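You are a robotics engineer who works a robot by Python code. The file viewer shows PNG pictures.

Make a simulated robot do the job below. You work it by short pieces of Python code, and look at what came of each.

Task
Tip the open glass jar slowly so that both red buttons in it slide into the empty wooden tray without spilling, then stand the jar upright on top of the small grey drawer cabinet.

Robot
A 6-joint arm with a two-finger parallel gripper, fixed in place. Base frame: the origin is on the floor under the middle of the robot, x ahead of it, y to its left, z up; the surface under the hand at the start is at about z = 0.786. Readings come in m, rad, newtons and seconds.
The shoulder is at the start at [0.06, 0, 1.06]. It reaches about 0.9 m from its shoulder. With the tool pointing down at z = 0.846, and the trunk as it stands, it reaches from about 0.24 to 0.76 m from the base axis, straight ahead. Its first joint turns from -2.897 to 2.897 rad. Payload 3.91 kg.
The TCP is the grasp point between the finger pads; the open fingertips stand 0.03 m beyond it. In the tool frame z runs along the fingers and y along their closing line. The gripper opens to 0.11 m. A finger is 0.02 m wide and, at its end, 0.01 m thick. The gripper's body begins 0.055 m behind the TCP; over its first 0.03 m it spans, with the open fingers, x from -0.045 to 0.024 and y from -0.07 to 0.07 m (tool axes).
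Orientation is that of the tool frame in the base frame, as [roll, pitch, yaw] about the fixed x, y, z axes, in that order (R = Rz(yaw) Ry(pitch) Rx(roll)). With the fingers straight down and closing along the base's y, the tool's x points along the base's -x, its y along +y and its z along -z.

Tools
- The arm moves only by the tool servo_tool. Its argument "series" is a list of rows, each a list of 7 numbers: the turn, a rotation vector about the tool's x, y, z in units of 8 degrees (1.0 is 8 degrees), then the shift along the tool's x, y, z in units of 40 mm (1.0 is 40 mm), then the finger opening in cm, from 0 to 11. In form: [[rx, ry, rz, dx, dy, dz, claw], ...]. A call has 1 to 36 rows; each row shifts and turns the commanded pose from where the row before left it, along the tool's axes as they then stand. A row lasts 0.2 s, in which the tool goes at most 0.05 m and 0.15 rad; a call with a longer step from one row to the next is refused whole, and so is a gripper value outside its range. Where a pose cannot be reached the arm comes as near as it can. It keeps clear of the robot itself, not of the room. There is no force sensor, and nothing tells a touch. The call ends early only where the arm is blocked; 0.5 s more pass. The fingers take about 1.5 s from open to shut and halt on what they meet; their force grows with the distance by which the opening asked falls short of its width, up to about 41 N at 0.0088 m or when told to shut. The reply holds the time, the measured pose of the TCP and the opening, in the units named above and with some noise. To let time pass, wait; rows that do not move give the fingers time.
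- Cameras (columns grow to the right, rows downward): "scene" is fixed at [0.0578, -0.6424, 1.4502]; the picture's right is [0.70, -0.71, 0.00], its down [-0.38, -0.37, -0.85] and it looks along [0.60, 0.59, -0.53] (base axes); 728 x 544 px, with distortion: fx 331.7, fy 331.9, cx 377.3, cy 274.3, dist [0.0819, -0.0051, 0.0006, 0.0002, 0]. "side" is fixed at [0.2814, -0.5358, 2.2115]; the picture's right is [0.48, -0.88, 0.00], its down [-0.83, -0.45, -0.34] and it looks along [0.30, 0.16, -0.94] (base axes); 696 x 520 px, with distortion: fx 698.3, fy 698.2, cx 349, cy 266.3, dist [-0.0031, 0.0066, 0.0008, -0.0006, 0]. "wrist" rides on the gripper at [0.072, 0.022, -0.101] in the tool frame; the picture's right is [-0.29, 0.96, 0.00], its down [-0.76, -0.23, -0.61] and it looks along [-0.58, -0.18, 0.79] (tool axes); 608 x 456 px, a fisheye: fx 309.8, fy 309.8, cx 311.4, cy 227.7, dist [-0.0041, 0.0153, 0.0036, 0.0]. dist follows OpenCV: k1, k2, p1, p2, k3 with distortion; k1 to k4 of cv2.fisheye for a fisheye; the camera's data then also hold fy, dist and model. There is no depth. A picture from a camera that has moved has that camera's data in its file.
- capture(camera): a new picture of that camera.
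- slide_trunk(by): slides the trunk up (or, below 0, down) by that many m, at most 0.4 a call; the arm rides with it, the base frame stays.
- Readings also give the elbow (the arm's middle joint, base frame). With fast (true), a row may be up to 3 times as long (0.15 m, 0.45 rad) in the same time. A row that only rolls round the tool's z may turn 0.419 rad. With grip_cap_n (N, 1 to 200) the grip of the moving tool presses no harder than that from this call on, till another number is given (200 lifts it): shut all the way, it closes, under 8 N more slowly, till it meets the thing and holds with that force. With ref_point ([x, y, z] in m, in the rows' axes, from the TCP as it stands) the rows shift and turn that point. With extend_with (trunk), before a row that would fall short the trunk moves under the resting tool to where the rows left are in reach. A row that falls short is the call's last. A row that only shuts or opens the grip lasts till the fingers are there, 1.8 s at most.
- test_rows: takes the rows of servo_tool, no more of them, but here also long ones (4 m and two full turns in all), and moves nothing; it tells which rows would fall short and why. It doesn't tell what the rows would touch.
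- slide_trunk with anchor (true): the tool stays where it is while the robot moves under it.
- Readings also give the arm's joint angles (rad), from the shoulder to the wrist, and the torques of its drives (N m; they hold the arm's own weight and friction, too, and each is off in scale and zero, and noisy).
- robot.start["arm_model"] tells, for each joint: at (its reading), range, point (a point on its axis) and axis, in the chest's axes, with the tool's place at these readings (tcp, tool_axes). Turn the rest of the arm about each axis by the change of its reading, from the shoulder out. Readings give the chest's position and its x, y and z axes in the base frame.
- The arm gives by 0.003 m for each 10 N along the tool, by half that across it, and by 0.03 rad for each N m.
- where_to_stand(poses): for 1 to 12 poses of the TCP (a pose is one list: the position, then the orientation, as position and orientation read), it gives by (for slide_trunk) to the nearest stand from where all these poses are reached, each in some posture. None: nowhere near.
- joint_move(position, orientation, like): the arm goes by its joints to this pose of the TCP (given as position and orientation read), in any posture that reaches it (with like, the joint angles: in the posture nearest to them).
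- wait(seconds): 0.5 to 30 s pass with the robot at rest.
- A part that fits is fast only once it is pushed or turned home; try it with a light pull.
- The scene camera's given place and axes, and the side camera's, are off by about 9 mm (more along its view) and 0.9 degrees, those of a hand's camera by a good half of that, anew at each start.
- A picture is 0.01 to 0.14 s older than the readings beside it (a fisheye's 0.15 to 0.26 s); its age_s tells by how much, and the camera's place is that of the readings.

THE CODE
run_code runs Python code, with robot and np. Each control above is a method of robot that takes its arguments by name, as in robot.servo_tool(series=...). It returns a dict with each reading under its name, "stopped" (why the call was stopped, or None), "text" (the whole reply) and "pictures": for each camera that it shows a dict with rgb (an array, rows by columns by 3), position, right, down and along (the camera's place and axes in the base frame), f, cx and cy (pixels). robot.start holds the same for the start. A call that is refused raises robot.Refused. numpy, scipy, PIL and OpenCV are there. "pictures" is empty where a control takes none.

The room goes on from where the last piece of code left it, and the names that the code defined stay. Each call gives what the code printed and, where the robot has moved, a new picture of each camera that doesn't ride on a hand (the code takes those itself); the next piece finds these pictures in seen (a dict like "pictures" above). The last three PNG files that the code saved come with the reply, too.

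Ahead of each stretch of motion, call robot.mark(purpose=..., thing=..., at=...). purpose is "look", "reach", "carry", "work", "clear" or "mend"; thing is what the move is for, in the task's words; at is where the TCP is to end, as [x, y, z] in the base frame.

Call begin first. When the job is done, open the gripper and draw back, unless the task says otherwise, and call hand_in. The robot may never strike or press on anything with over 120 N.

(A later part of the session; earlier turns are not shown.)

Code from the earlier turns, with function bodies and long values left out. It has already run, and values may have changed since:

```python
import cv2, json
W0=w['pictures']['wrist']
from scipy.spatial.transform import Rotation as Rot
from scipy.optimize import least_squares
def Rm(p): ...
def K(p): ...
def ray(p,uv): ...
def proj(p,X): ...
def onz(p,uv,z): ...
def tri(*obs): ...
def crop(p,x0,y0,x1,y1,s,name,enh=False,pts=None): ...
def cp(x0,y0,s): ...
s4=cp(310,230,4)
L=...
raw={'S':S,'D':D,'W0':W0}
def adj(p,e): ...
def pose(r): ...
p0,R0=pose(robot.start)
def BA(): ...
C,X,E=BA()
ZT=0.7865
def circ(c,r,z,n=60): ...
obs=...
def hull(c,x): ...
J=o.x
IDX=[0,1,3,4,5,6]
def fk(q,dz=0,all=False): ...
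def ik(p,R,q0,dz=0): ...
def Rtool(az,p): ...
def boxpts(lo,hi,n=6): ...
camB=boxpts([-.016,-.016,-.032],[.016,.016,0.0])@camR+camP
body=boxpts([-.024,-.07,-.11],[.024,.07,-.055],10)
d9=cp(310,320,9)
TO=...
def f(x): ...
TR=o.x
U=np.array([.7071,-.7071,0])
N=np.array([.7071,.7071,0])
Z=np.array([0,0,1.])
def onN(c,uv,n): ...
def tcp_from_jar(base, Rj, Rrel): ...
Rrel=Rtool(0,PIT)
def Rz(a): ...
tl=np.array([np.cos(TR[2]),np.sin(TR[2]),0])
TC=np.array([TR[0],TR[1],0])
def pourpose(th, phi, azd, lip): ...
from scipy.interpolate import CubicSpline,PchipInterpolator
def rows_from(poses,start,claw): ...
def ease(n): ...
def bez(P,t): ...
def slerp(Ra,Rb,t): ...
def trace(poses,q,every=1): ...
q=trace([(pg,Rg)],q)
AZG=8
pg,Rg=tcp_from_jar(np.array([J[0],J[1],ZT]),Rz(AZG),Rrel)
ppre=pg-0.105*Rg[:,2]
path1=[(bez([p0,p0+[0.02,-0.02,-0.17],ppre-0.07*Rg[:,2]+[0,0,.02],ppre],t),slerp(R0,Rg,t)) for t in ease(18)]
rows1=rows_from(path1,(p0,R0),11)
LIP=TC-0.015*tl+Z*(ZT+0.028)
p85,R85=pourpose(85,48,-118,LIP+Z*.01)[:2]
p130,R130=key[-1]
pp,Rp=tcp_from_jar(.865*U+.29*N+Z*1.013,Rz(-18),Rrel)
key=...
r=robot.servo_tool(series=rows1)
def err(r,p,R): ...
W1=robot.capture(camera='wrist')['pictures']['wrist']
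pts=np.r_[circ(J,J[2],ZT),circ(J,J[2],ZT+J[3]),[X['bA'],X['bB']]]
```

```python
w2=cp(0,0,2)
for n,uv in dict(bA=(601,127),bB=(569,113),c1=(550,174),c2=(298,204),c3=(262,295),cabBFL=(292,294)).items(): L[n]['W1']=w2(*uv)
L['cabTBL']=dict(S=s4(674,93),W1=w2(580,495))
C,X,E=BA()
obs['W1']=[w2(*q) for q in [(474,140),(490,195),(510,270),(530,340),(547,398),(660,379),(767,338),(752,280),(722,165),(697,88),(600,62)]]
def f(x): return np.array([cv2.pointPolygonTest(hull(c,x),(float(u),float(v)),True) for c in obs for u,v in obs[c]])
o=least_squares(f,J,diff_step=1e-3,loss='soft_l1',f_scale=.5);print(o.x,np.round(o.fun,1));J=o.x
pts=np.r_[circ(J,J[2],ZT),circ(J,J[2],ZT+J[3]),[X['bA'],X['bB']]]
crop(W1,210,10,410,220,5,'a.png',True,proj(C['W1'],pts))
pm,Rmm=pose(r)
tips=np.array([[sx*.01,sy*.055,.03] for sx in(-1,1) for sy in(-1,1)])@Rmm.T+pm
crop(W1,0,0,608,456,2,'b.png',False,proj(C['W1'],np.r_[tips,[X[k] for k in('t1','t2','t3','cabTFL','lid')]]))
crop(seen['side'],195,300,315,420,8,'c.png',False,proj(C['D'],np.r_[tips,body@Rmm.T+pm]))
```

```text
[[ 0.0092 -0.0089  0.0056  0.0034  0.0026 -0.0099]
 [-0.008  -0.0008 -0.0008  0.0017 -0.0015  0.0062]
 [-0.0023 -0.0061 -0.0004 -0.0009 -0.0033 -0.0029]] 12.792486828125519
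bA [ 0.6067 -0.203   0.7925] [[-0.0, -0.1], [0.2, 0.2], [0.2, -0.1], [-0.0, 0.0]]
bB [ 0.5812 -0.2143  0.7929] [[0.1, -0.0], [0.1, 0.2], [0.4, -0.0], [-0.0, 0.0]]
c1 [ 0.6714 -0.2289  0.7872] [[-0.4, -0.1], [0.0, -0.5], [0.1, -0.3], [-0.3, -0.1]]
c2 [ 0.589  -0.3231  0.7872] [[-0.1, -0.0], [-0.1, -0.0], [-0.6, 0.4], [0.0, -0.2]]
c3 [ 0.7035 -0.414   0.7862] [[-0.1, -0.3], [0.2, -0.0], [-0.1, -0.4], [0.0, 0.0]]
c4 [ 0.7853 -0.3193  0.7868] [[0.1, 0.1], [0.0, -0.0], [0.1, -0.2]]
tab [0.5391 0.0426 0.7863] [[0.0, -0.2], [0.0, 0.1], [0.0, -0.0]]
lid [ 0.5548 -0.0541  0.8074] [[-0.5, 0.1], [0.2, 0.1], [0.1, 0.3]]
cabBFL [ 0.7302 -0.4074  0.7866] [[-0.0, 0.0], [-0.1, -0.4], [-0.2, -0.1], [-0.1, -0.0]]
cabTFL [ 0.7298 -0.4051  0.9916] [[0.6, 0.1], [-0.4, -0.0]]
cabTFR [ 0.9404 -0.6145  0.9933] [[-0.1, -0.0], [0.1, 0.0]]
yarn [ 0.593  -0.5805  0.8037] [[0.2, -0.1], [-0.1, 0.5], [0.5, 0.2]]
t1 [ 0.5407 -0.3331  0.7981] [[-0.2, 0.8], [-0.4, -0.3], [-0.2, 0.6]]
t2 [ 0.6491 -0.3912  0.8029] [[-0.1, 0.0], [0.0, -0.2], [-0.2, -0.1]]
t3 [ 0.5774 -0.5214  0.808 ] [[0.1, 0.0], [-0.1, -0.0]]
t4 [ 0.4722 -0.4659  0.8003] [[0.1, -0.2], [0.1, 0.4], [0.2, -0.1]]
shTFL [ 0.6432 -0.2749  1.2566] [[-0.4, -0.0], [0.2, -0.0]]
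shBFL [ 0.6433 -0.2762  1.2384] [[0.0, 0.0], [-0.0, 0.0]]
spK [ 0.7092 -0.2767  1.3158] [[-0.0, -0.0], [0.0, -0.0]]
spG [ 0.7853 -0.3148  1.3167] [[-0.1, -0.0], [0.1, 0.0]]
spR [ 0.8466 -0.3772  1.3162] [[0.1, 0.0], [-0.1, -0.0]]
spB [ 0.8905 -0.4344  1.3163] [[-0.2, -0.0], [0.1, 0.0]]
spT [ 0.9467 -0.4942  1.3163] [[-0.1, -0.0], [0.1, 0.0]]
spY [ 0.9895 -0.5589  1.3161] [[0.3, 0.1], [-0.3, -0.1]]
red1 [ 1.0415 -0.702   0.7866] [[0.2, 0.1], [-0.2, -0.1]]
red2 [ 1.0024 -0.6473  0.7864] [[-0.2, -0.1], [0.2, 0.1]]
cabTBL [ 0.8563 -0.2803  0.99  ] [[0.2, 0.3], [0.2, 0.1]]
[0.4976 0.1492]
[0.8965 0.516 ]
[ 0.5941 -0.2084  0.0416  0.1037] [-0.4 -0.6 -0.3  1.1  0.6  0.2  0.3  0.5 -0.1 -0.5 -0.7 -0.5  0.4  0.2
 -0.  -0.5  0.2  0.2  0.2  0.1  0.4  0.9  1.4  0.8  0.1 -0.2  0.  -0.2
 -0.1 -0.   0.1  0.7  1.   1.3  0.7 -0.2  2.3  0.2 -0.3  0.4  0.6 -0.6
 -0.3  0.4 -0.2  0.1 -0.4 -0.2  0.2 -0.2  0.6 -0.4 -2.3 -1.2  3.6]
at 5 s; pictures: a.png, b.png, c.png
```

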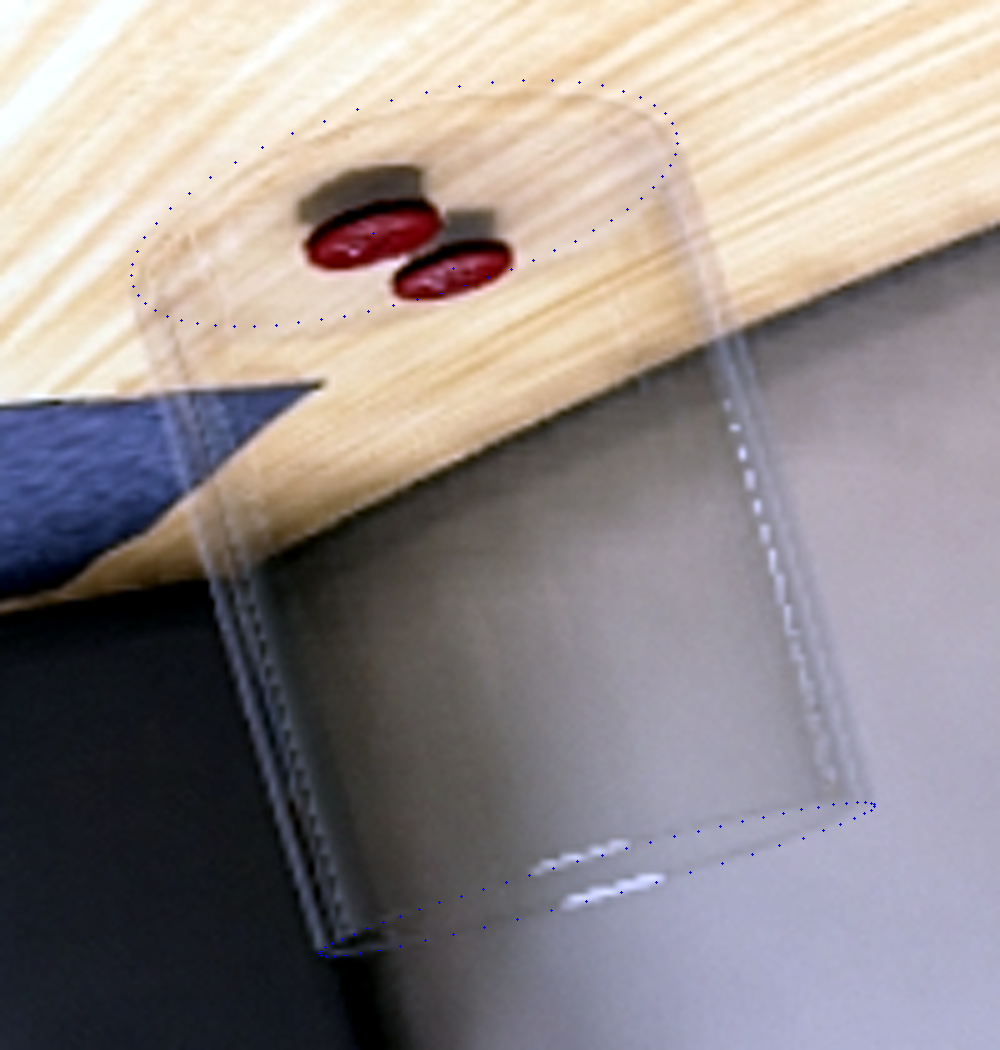

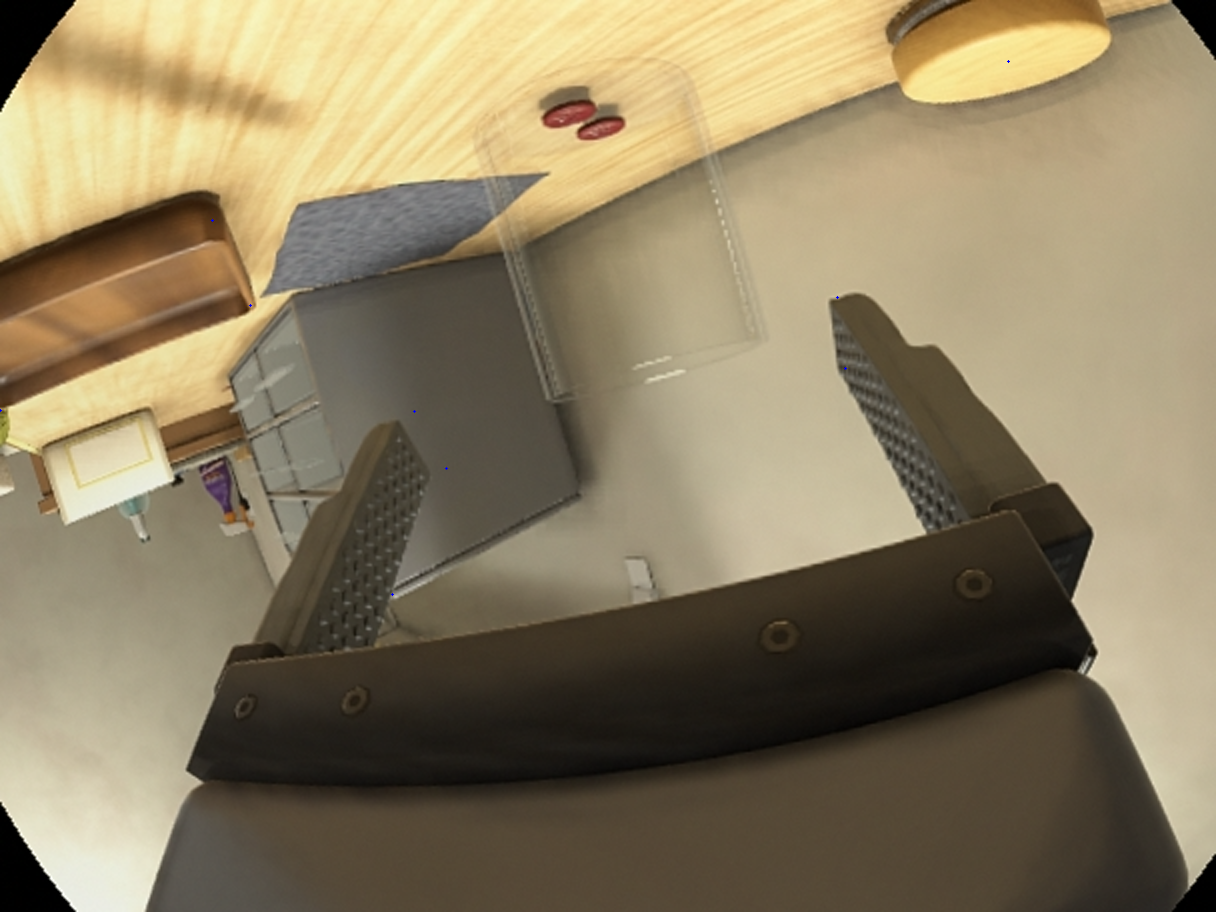

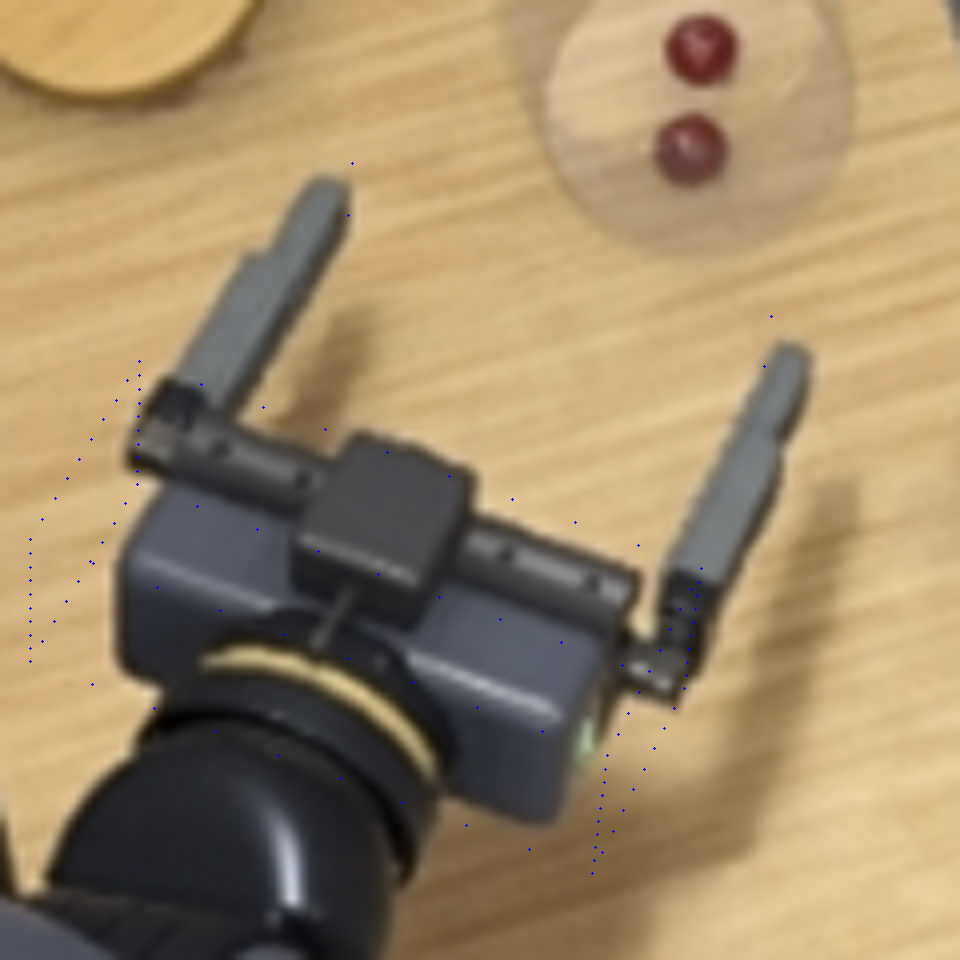

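```python
cur=path1[-1]
JB=np.array([0.595,-0.209,ZT])
pg,Rg=tcp_from_jar(JB,Rz(AZG),Rrel)
path2=[(cur[0]+(pg-cur[0])*t,Rg) for t in ease(8)]
rows=rows_from(path2,cur,11)+[[0,0,0,0,0,0,0]]
robot.mark(purpose='reach',thing='open glass jar',at=[float(v) for v in pg])
r=robot.servo_tool(series=rows,grip_cap_n=30);print(r['text']);cur=(pg,Rg);err(r,*cur)
def wr():
    W=robot.capture(camera='wrist')['pictures']['wrist'];return adj(W,E[2])
W2=wr()
pts=np.r_[circ(JB,J[2],ZT),circ(JB,J[2],ZT+J[3])]
crop(W2,0,0,608,456,2,'a.png',False,proj(W2,pts))
sd=robot.capture(camera='side')['pictures']['side']
crop(sd,215,260,335,380,8,'b.png',False,proj(C['D'],pts))
```

```text
time: 8.2
position: [0.5875, -0.209, 0.8563]
orientation: [3.137, 1.132, -3.005]
gripper_width: 0.0845
joint angles: [0.602, 1.063, 0.0, 1.651, 2.185, 0.846, -2.756]
joint torques: [0.15, -20.12, 0.09, -4.0, 0.09, 1.16, 0.1]
elbow: [0.31, -0.1718, 1.2631]
joints allow a turn about the tool's z of: [5.76, -0.175]
trunk travel left (down, up): [-0.5, 0.09]
chest position: [0.0013, -0.0002, 1.0588]
chest axes: [[1.0, -0.0001, -0.0009], [0.0001, 1.0, 0.0003], [0.0009, -0.0003, 1.0]]
err [-0.0003  0.001   0.0004] [0.091  0.1552 0.0645]
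at 8 s; pictures: scene, side, a.png, b.png
```

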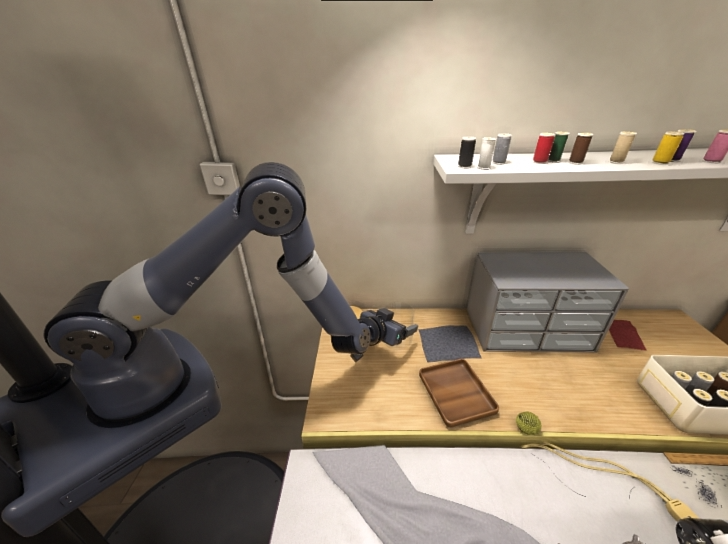

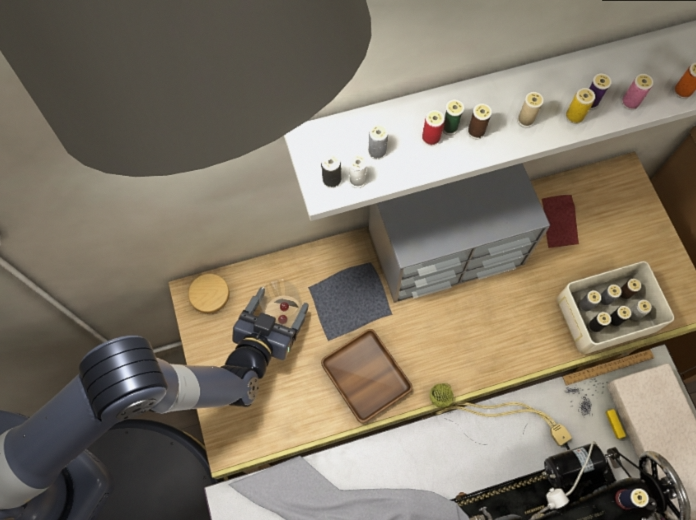

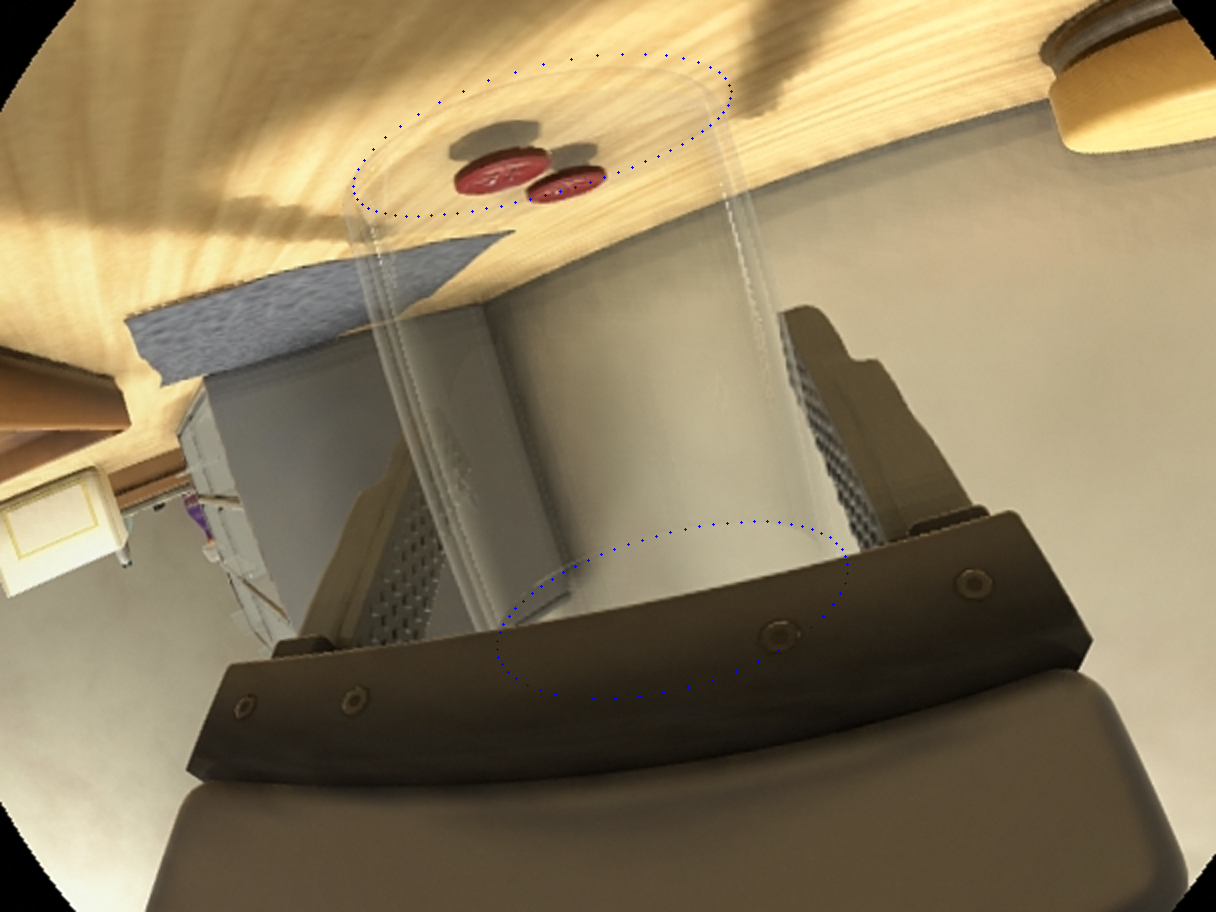

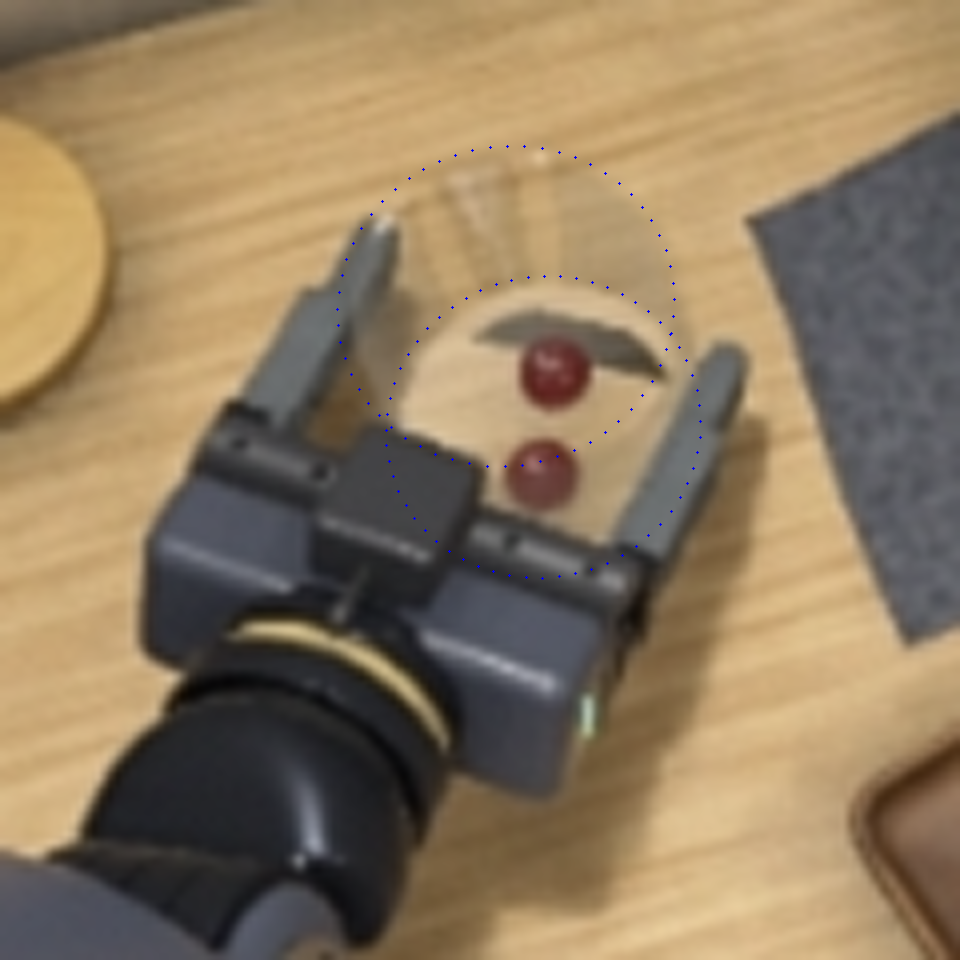

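```python
J[2]=0.0428;J[3]=0.105
def f(x):
    c=x[:2];l=np.array([np.cos(x[2]),np.sin(x[2])]);s=np.array([-l[1],l[0]]);rr=[]
    for cam,uv,e,ins in TO:
        P=onz(C[cam],uv,x[5])[:2]-c
        rr.append([-P@l-x[3],P@s-x[4],P@l-x[3],-P@s-x[4]][e]+ins)
    return np.array(rr)*1000
TR=least_squares(f,TR).x;print(TR)
tl=np.array([np.cos(TR[2]),np.sin(TR[2]),0]);ts=np.cross(Z,tl);TC=np.array([TR[0],TR[1],0])
def solid(lo,hi,d=.004):
    g=[np.linspace(lo[i],hi[i],max(2,int((hi[i]-lo[i])/d)+1)) for i in range(3)];return np.array(np.meshgrid(*g)).reshape(3,-1).T
fing=np.r_[solid([-.01,.042,0],[.01,.053,.03]),solid([-.011,.042,-.06],[.011,.058,.005])];fing=np.r_[fing,fing*[1,-1,1]]
hb=np.r_[solid([-.024,-.06,-.11],[.024,.06,-.055]),solid([-.045,-.02,-.09],[-.02,.02,-.055])]
jarW=np.concatenate([circ(JB,J[2],ZT+h,72) for h in np.linspace(0,J[3],30)]);jarT=(jarW-pg)@Rg
def ground(P):
    a=np.abs((P-TC)@tl)-TR[3];b=np.abs((P-TC)@ts)-TR[4];m=np.maximum(a,b)
    return np.where(m>0.005,ZT,np.where(m>-0.013,0.805,0.792))
def clr(p,R):
    out=[]
    for B in (jarT,fing,hb,camB):
        P=B@R.T+p;out.append((P[:,2]-ground(P)).min())
    return np.round(out,4)
for back,h in((.015,.028),(.01,.024),(.005,.022)):
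    print(back,h)
    for th in (85,90,95,100,105,110,120,130):
        print('  ',th,clr(*pourpose(th,48,-118,TC-back*tl+Z*(ZT+h))[:2]))
```

```text
[ 0.5602 -0.4271 -2.0549  0.0768  0.0653  0.8032]
0.015 0.028
   85 [ 0.0038 -0.0042  0.0458  0.1565]
   90 [0.0095 0.0001 0.0451 0.1633]
   95 [0.0139 0.0045 0.0441 0.1669]
   100 [0.0183 0.009  0.0429 0.1694]
   105 [0.0225 0.0134 0.0414 0.1709]
   110 [0.0225 0.0178 0.0397 0.1713]
   120 [0.0225 0.0292 0.0356 0.1688]
   130 [0.0225 0.0308 0.0307 0.162 ]
0.01 0.024
   85 [-0.0005 -0.0066  0.0418  0.1525]
   90 [ 0.0055 -0.0016  0.0411  0.1574]
   95 [0.0102 0.002  0.0401 0.1629]
   100 [0.0156 0.0067 0.0389 0.1654]
   105 [0.0185 0.0115 0.0374 0.1669]
   110 [0.0185 0.0184 0.0357 0.1673]
   120 [0.0185 0.0257 0.0316 0.1648]
   130 [0.0185 0.0268 0.0267 0.158 ]
0.005 0.022
   85 [-0.0031  0.0004  0.0398  0.1505]
   90 [0.0035 0.0037 0.0391 0.1554]
   95 [0.0089 0.0072 0.0381 0.1609]
   100 [0.0142 0.0108 0.0369 0.1634]
   105 [0.0165 0.0143 0.0354 0.1649]
   110 [0.0165 0.0179 0.0337 0.1653]
   120 [0.0165 0.0237 0.0296 0.1628]
   130 [0.0165 0.0248 0.0247 0.156 ]
at 8 s; pictures: none, as the robot has not moved
```

```python
hl=PchipInterpolator([80,85,90,95,100,105,112,135],[.045,.039,.0335,.0285,.024,.021,.019,.018])
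def PP(th): return pourpose(th,48,np.degrees(TR[2]),TC-0.008*tl+Z*(ZT+float(hl(th))))[:2]
for th in (80,85,90,95,100,105,110,120,130): print(th,PP(th)[0],clr(*PP(th)))
p80,R80=PP(80)
pc=np.array([p80[0]+.002,p80[1]+.008,0.905])
path3=[(bez([pg,pg+Z*.06,pc+[0,.08,.003],pc],t),Rg) for t in ease(12)]
print([clr(*a).min() for a in path3])
robot.mark(purpose='carry',thing='open glass jar',at=[float(v) for v in pc])
r=robot.servo_tool(series=rows_from(path3,cur,0));print(r['text']);cur=path3[-1];err(r,*cur)
def jarpts(r):
    p,R=pose(r);return (np.r_[circ(JB,J[2],ZT),circ(JB,J[2],ZT+J[3])]-pg)@Rg@R.T+p
W3=wr();crop(W3,0,0,608,456,2,'a.png',False,proj(W3,jarpts(r)))
```

```text
80 [ 0.5793 -0.3791  0.8722] [0.0139 0.0136 0.0632 0.1652]
85 [ 0.5776 -0.3824  0.8699] [0.0142 0.0084 0.0568 0.1675]
90 [ 0.5757 -0.386   0.8677] [0.015  0.0079 0.0506 0.1669]
95 [ 0.5738 -0.3898  0.8656] [0.015  0.0079 0.0446 0.1674]
100 [ 0.5716 -0.3938  0.8636] [0.0156 0.0085 0.0389 0.1654]
105 [ 0.5694 -0.398   0.8627] [0.0155 0.0105 0.0344 0.1639]
110 [ 0.5672 -0.4023  0.8628] [0.0138 0.0138 0.031  0.1626]
120 [ 0.5624 -0.4113  0.864 ] [0.0129 0.0201 0.026  0.1592]
130 [ 0.5576 -0.4205  0.8639] [0.0125 0.0209 0.0208 0.152 ]
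[np.float64(0.003), np.float64(0.0112), np.float64(0.0222), np.float64(0.0334), np.float64(0.0424), np.float64(0.0482), np.float64(0.0508), np.float64(0.0326), np.float64(0.032), np.float64(0.0313), np.float64(0.0308), np.float64(0.0306)]
time: 11.0
position: [0.5824, -0.3708, 0.9092]
orientation: [3.131, 1.144, -3.01]
gripper_width: 0.0437
joint angles: [0.866, 1.086, 0.0, 1.283, 1.648, 0.883, -2.267]
joint torques: [2.62, -16.04, 0.05, -3.69, -0.63, -0.81, -0.1]
elbow: [0.2608, -0.2322, 1.2573]
joints allow a turn about the tool's z of: [5.236, -0.698]
trunk travel left (down, up): [-0.5, 0.09]
chest position: [0.0009, 0.0, 1.059]
chest axes: [[1.0, 0.0002, -0.0004], [-0.0002, 1.0, 0.0002], [0.0004, -0.0002, 1.0]]
err [0.0011 0.0003 0.0042] [ 0.3254 -0.507   0.091 ]
at 12 s; pictures: scene, side, a.png
```

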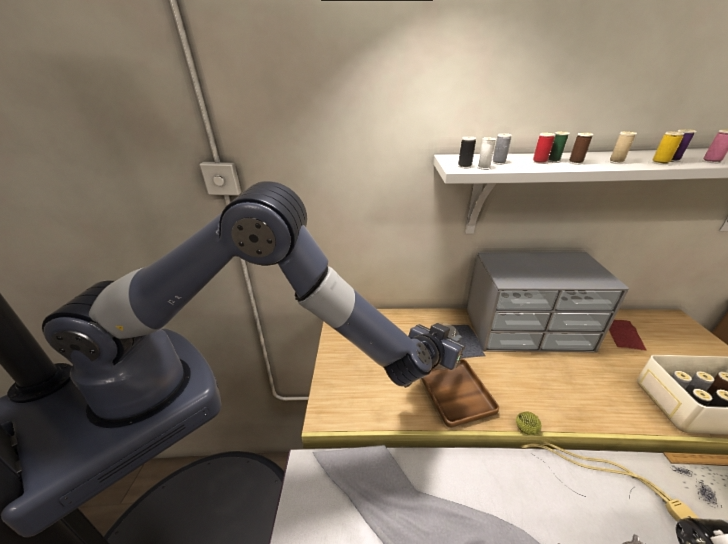

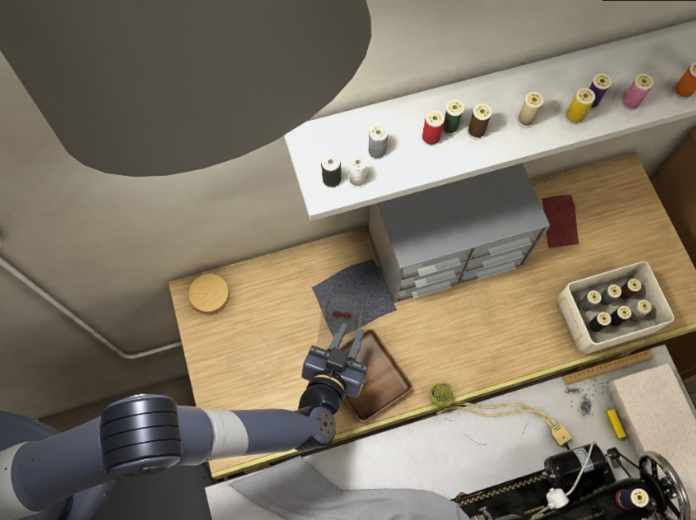

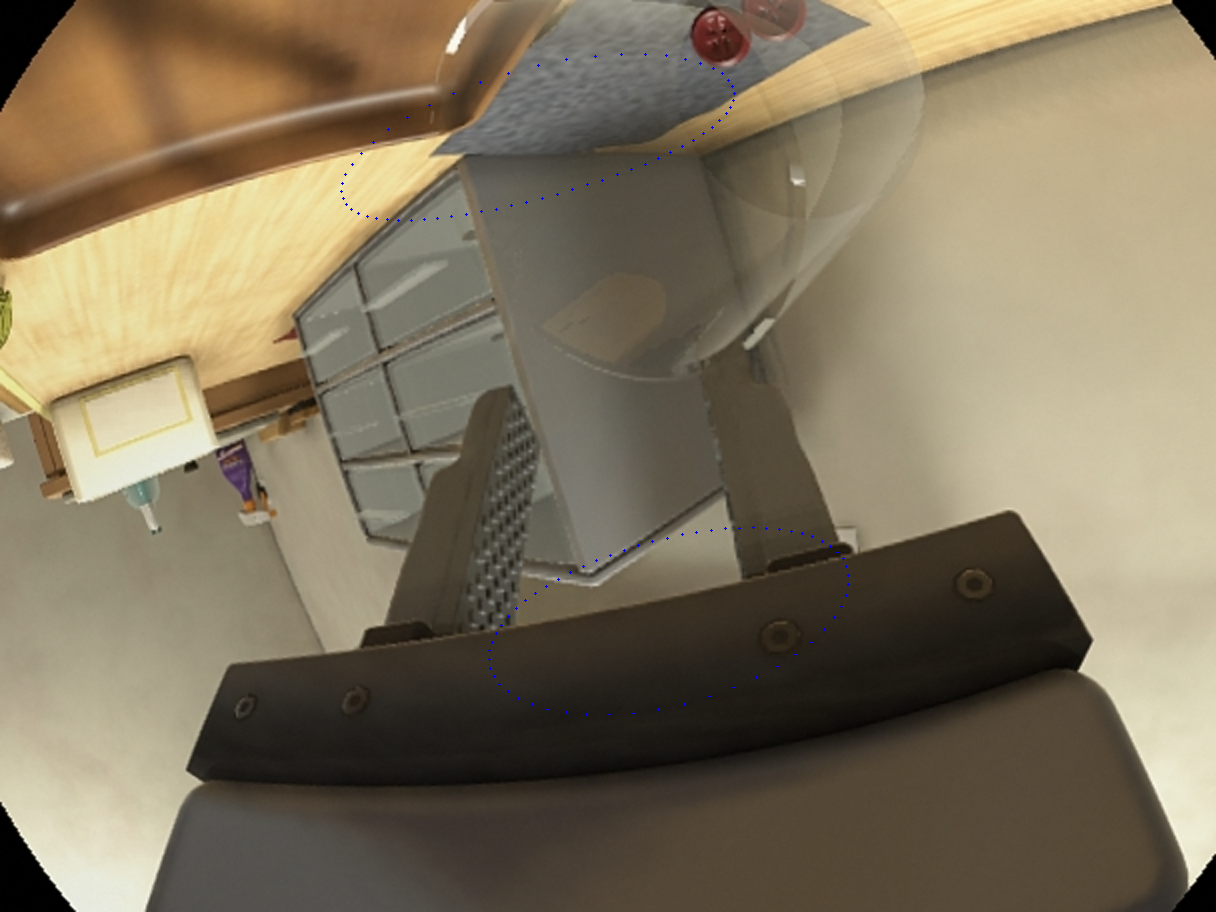

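```python
sc=robot.capture(camera='scene')['pictures']['scene'];sd=robot.capture(camera='side')['pictures']['side']
W4=wr()
crop(sd,295,265,415,405,8,'a.png',False)
crop(sc,400,300,500,400,10,'b.png',False)
crop(W4,190,0,490,260,4,'c.png',False)
```

```text
at 13 s; pictures: a.png, b.png, c.png
```

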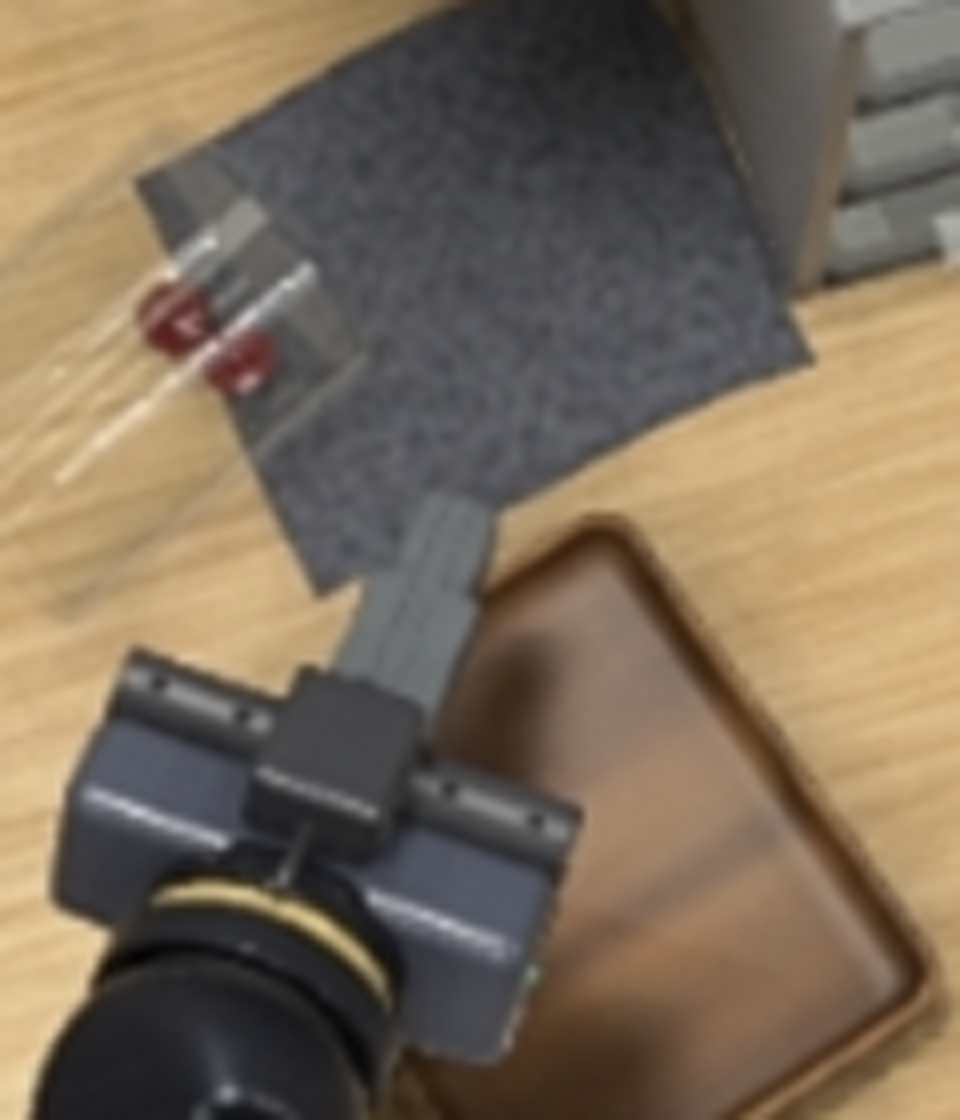

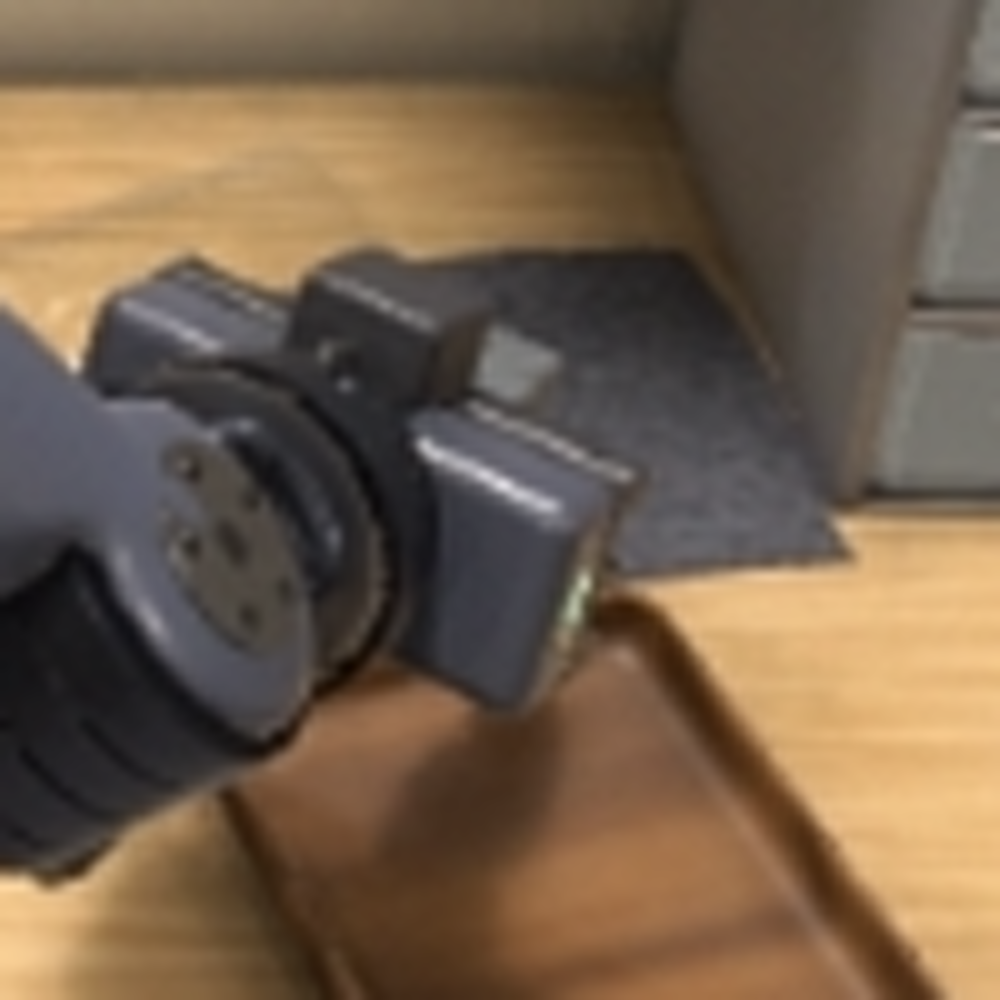

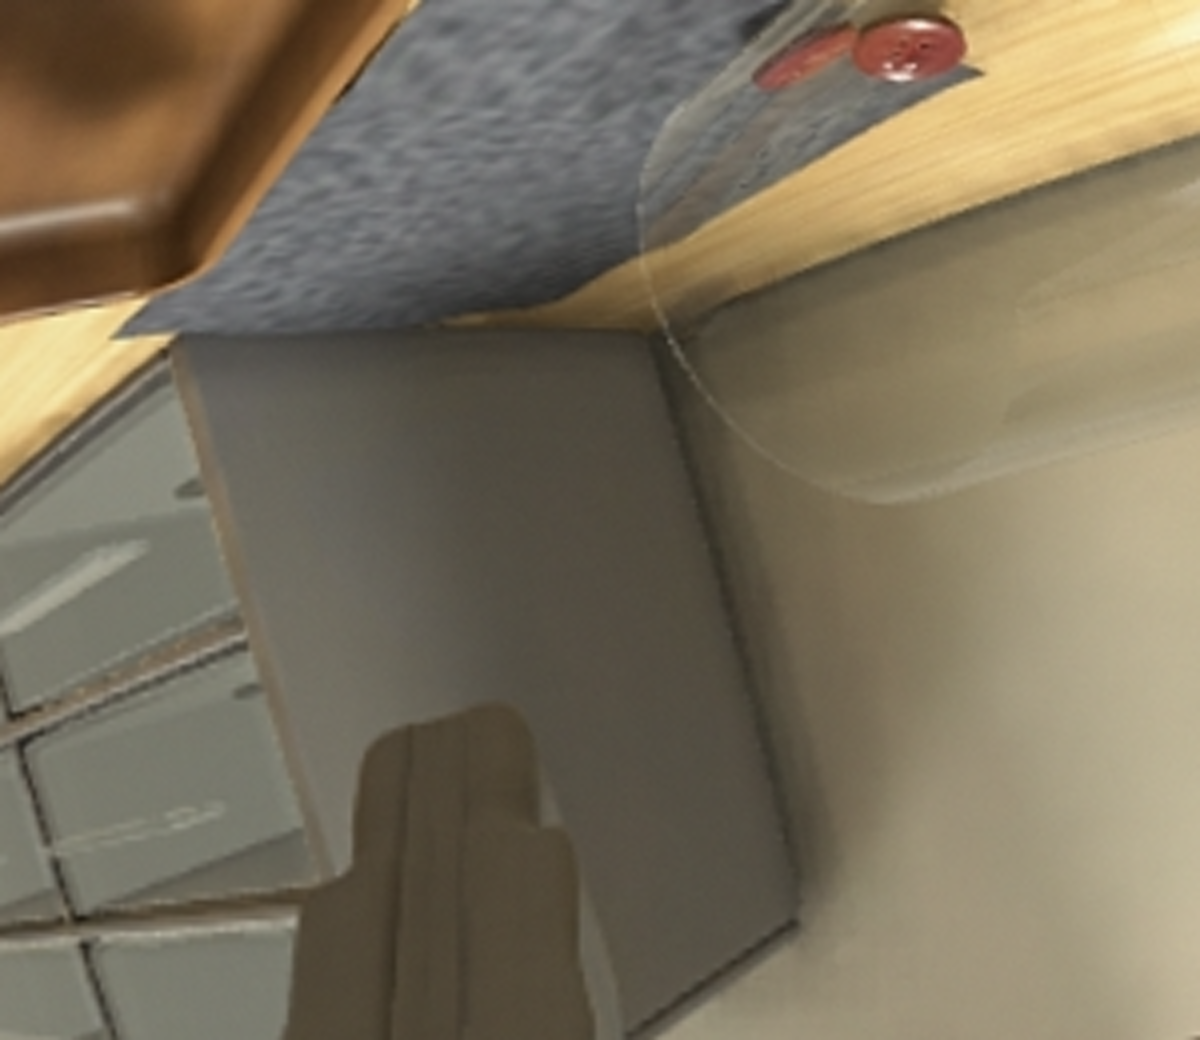

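```python
sd=robot.capture(camera='side');print(sd['text'],{k:v for k,v in sd.items() if k not in('pictures','text')});sd=sd['pictures']['side']
sc=robot.capture(camera='scene')['pictures']['scene']
W4=wr()
crop(sd,200,230,420,420,5,'a.png',False)
crop(sc,330,280,500,400,7,'b.png',False)
crop(W4,0,0,608,456,2,'c.png',False)
```

```text
taken {'stopped': None, 'taken': ''}
at 13 s; pictures: a.png, b.png, c.png
```

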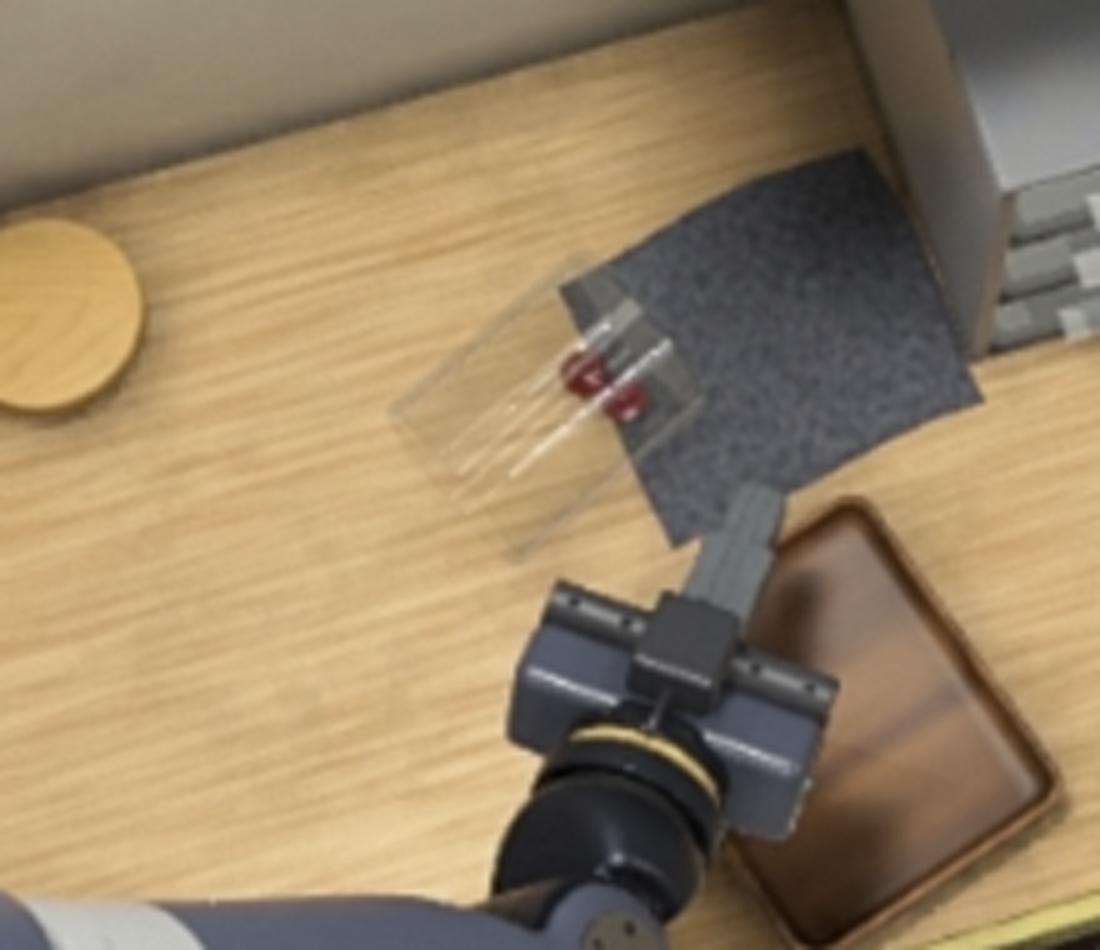

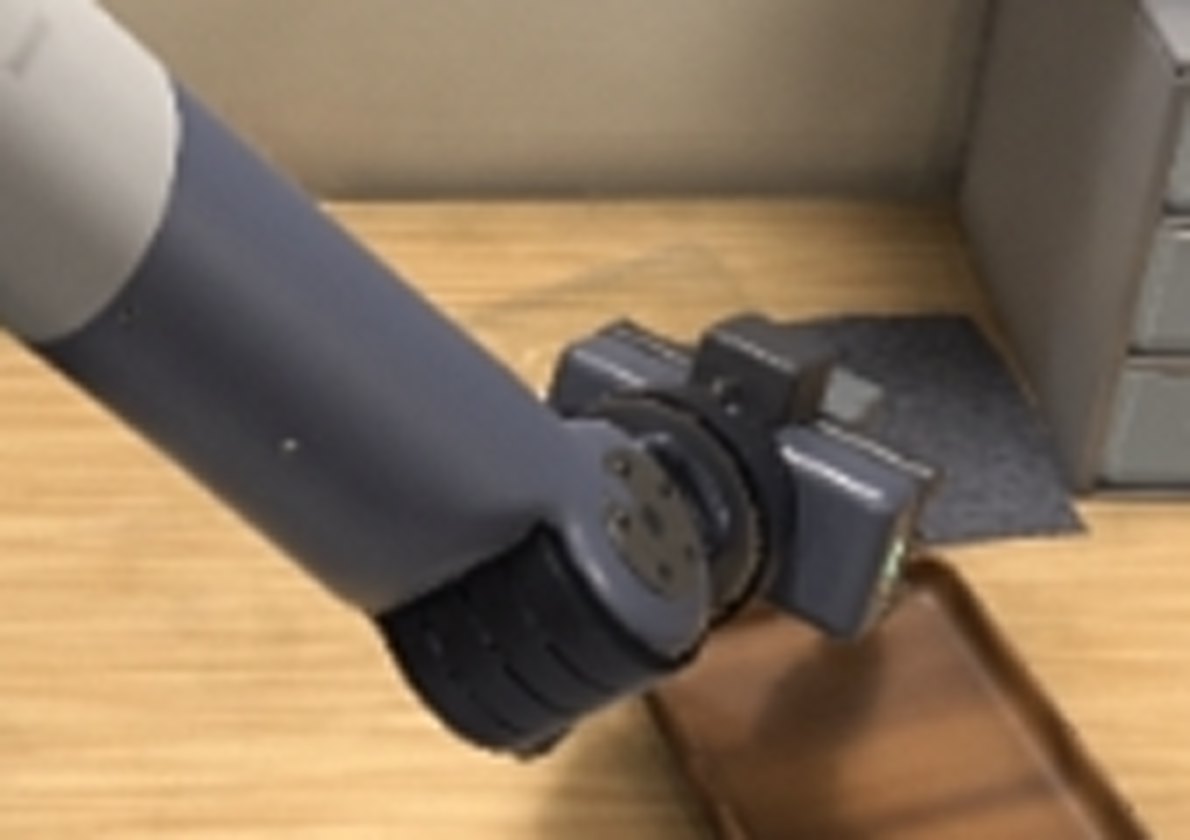

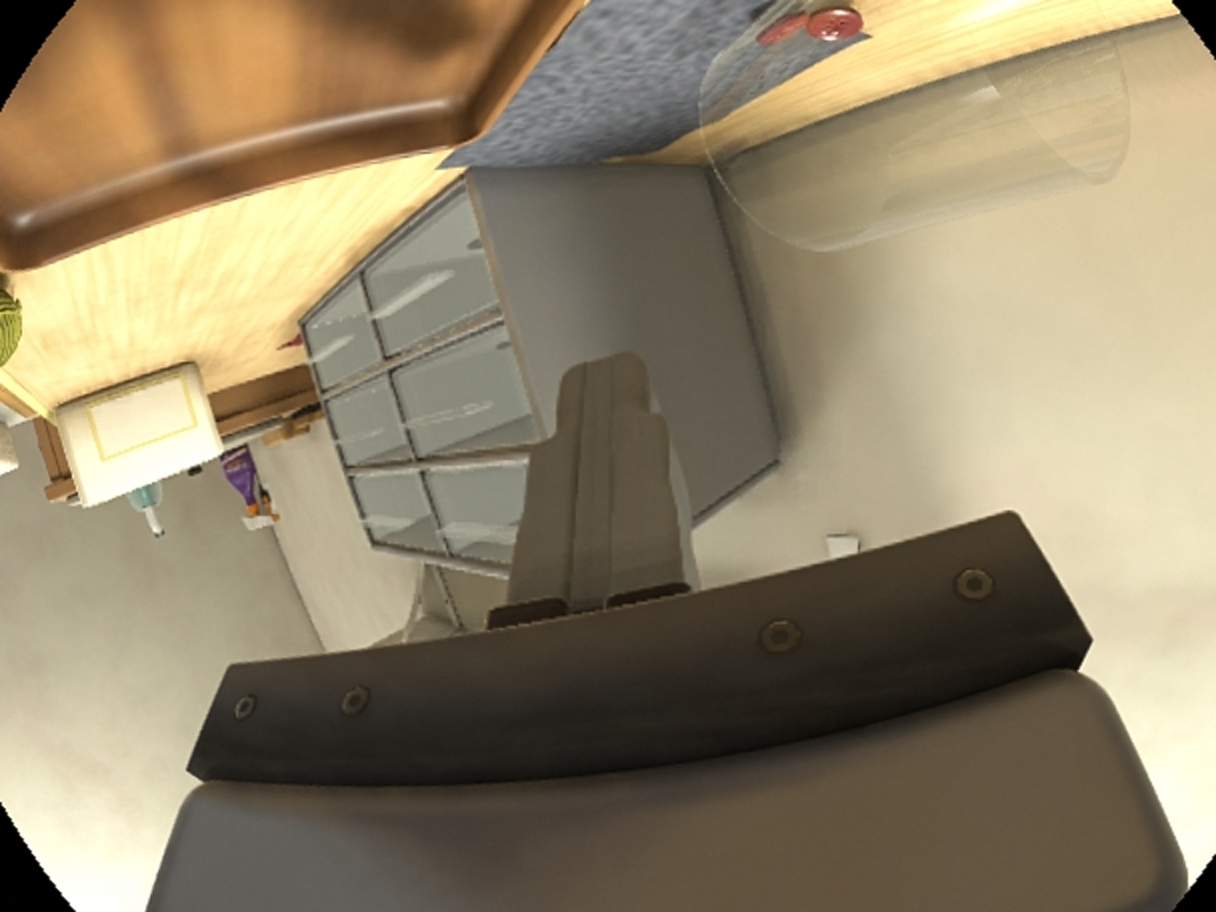

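```python
d5=cp(200,230,5);s7=cp(330,280,7)
crop(sd,270,270,350,350,12,'a.png',True)
CC={'D':C['D'],'S':C['S'],'W':W4}
ob={'D':[d5(*q) for q in [(388,412),(518,563),(440,365),(520,293),(570,512),(650,445),(640,300),(678,345),(585,250),(704,392)]],
'W':[w2(*q) for q in [(699,105),(715,165),(760,222),(825,251),(950,222),(1050,197),(1105,183),(1128,150),(1130,100),(720,50),(750,20)]],
'S':[s7(*q) for q in [(490,310),(600,270),(690,243)]]}
def cyl(x,R=None,H=None,n=60):
    R=R or x[4];H=H or x[5]
    j=np.array([np.cos(x[3]),np.sin(x[3]),0]);s=np.cross(Z,j);t=np.linspace(0,2*np.pi,n,endpoint=False)[:,None]
    ring=np.cos(t)*s+np.sin(t)*Z;c=np.array(x[:3])
    return np.r_[c+ring*R+j*H/2,c+ring*R-j*(H/2-.004),c+ring*(R-.004)-j*H/2]
def f(x):
    P=cyl(x);rr=[]
    for c in ob:
        h=cv2.convexHull(proj(CC[c],P).astype(np.float32))
        rr+=[cv2.pointPolygonTest(h,(float(u),float(v)),True)*(.5 if c=='W' else 1) for u,v in ob[c]]
    return np.r_[rr,(x[2]-x[4]-ZT-.001)/.002]
o=least_squares(f,[.6,-.24,.83,np.radians(157),.0425,.105],diff_step=3e-4,loss='soft_l1',f_scale=.5);JL=o.x;print(JL,np.degrees(JL[3]),np.round(o.fun,1))
crop(sd,270,270,350,350,12,'b.png',True,proj(C['D'],cyl(JL)))
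crop(W4,330,0,608,160,4,'c.png',True,proj(W4,cyl(JL)))
for a,b in((d5(585,373),w2(835,24)),(d5(624,402),w2(782,29))): print(tri((C['D'],a),(W4,b)))
print('cloth',[onz(C['D'],d5(*q),ZT)-X[k] for q,k in(((559,287),'c1'),((674,548),'c2'),((985,402),'c3'),((862,148),'c4'))])
print('tray',onz(C['D'],d5(855,495),.803),onz(C['D'],d9(548,80),.803),onz(C['D'],d5(1062,785),.803),onz(C['D'],d9(920,600),.803))
```

```text
[ 0.6173 -0.2655  0.8265  2.7842  0.0424  0.1025] 159.52516865624827 [-0.6  0.   0.4 -0.7  1.6  1.7  0.9  0.6 -0.7  0.4 -0.5 -0.4 -0.2 -0.3
  0.   0.1  0.1  0.4 -0.1  0.1 -0.7  0.5 -0.2 -0.1 -1.7]
(array([ 0.6445, -0.2653,  0.7925]), [array([0.3, 0.1]), array([ 1. , -0.2])])
(array([ 0.6408, -0.2864,  0.7939]), [array([0.4, 0.1]), array([ 1.2, -0.2])])
cloth [array([ 0.0028, -0.0059, -0.0007]), array([ 0.0076, -0.0105, -0.0007]), array([ 0.0116, -0.0051,  0.0003]), array([ 0.0074, -0.0002, -0.0003])]
tray [ 0.6486 -0.3912  0.803 ] [ 0.6487 -0.3908  0.803 ] [ 0.5813 -0.5209  0.803 ] [ 0.5817 -0.5202  0.803 ]
at 13 s; pictures: a.png, b.png, c.png
```

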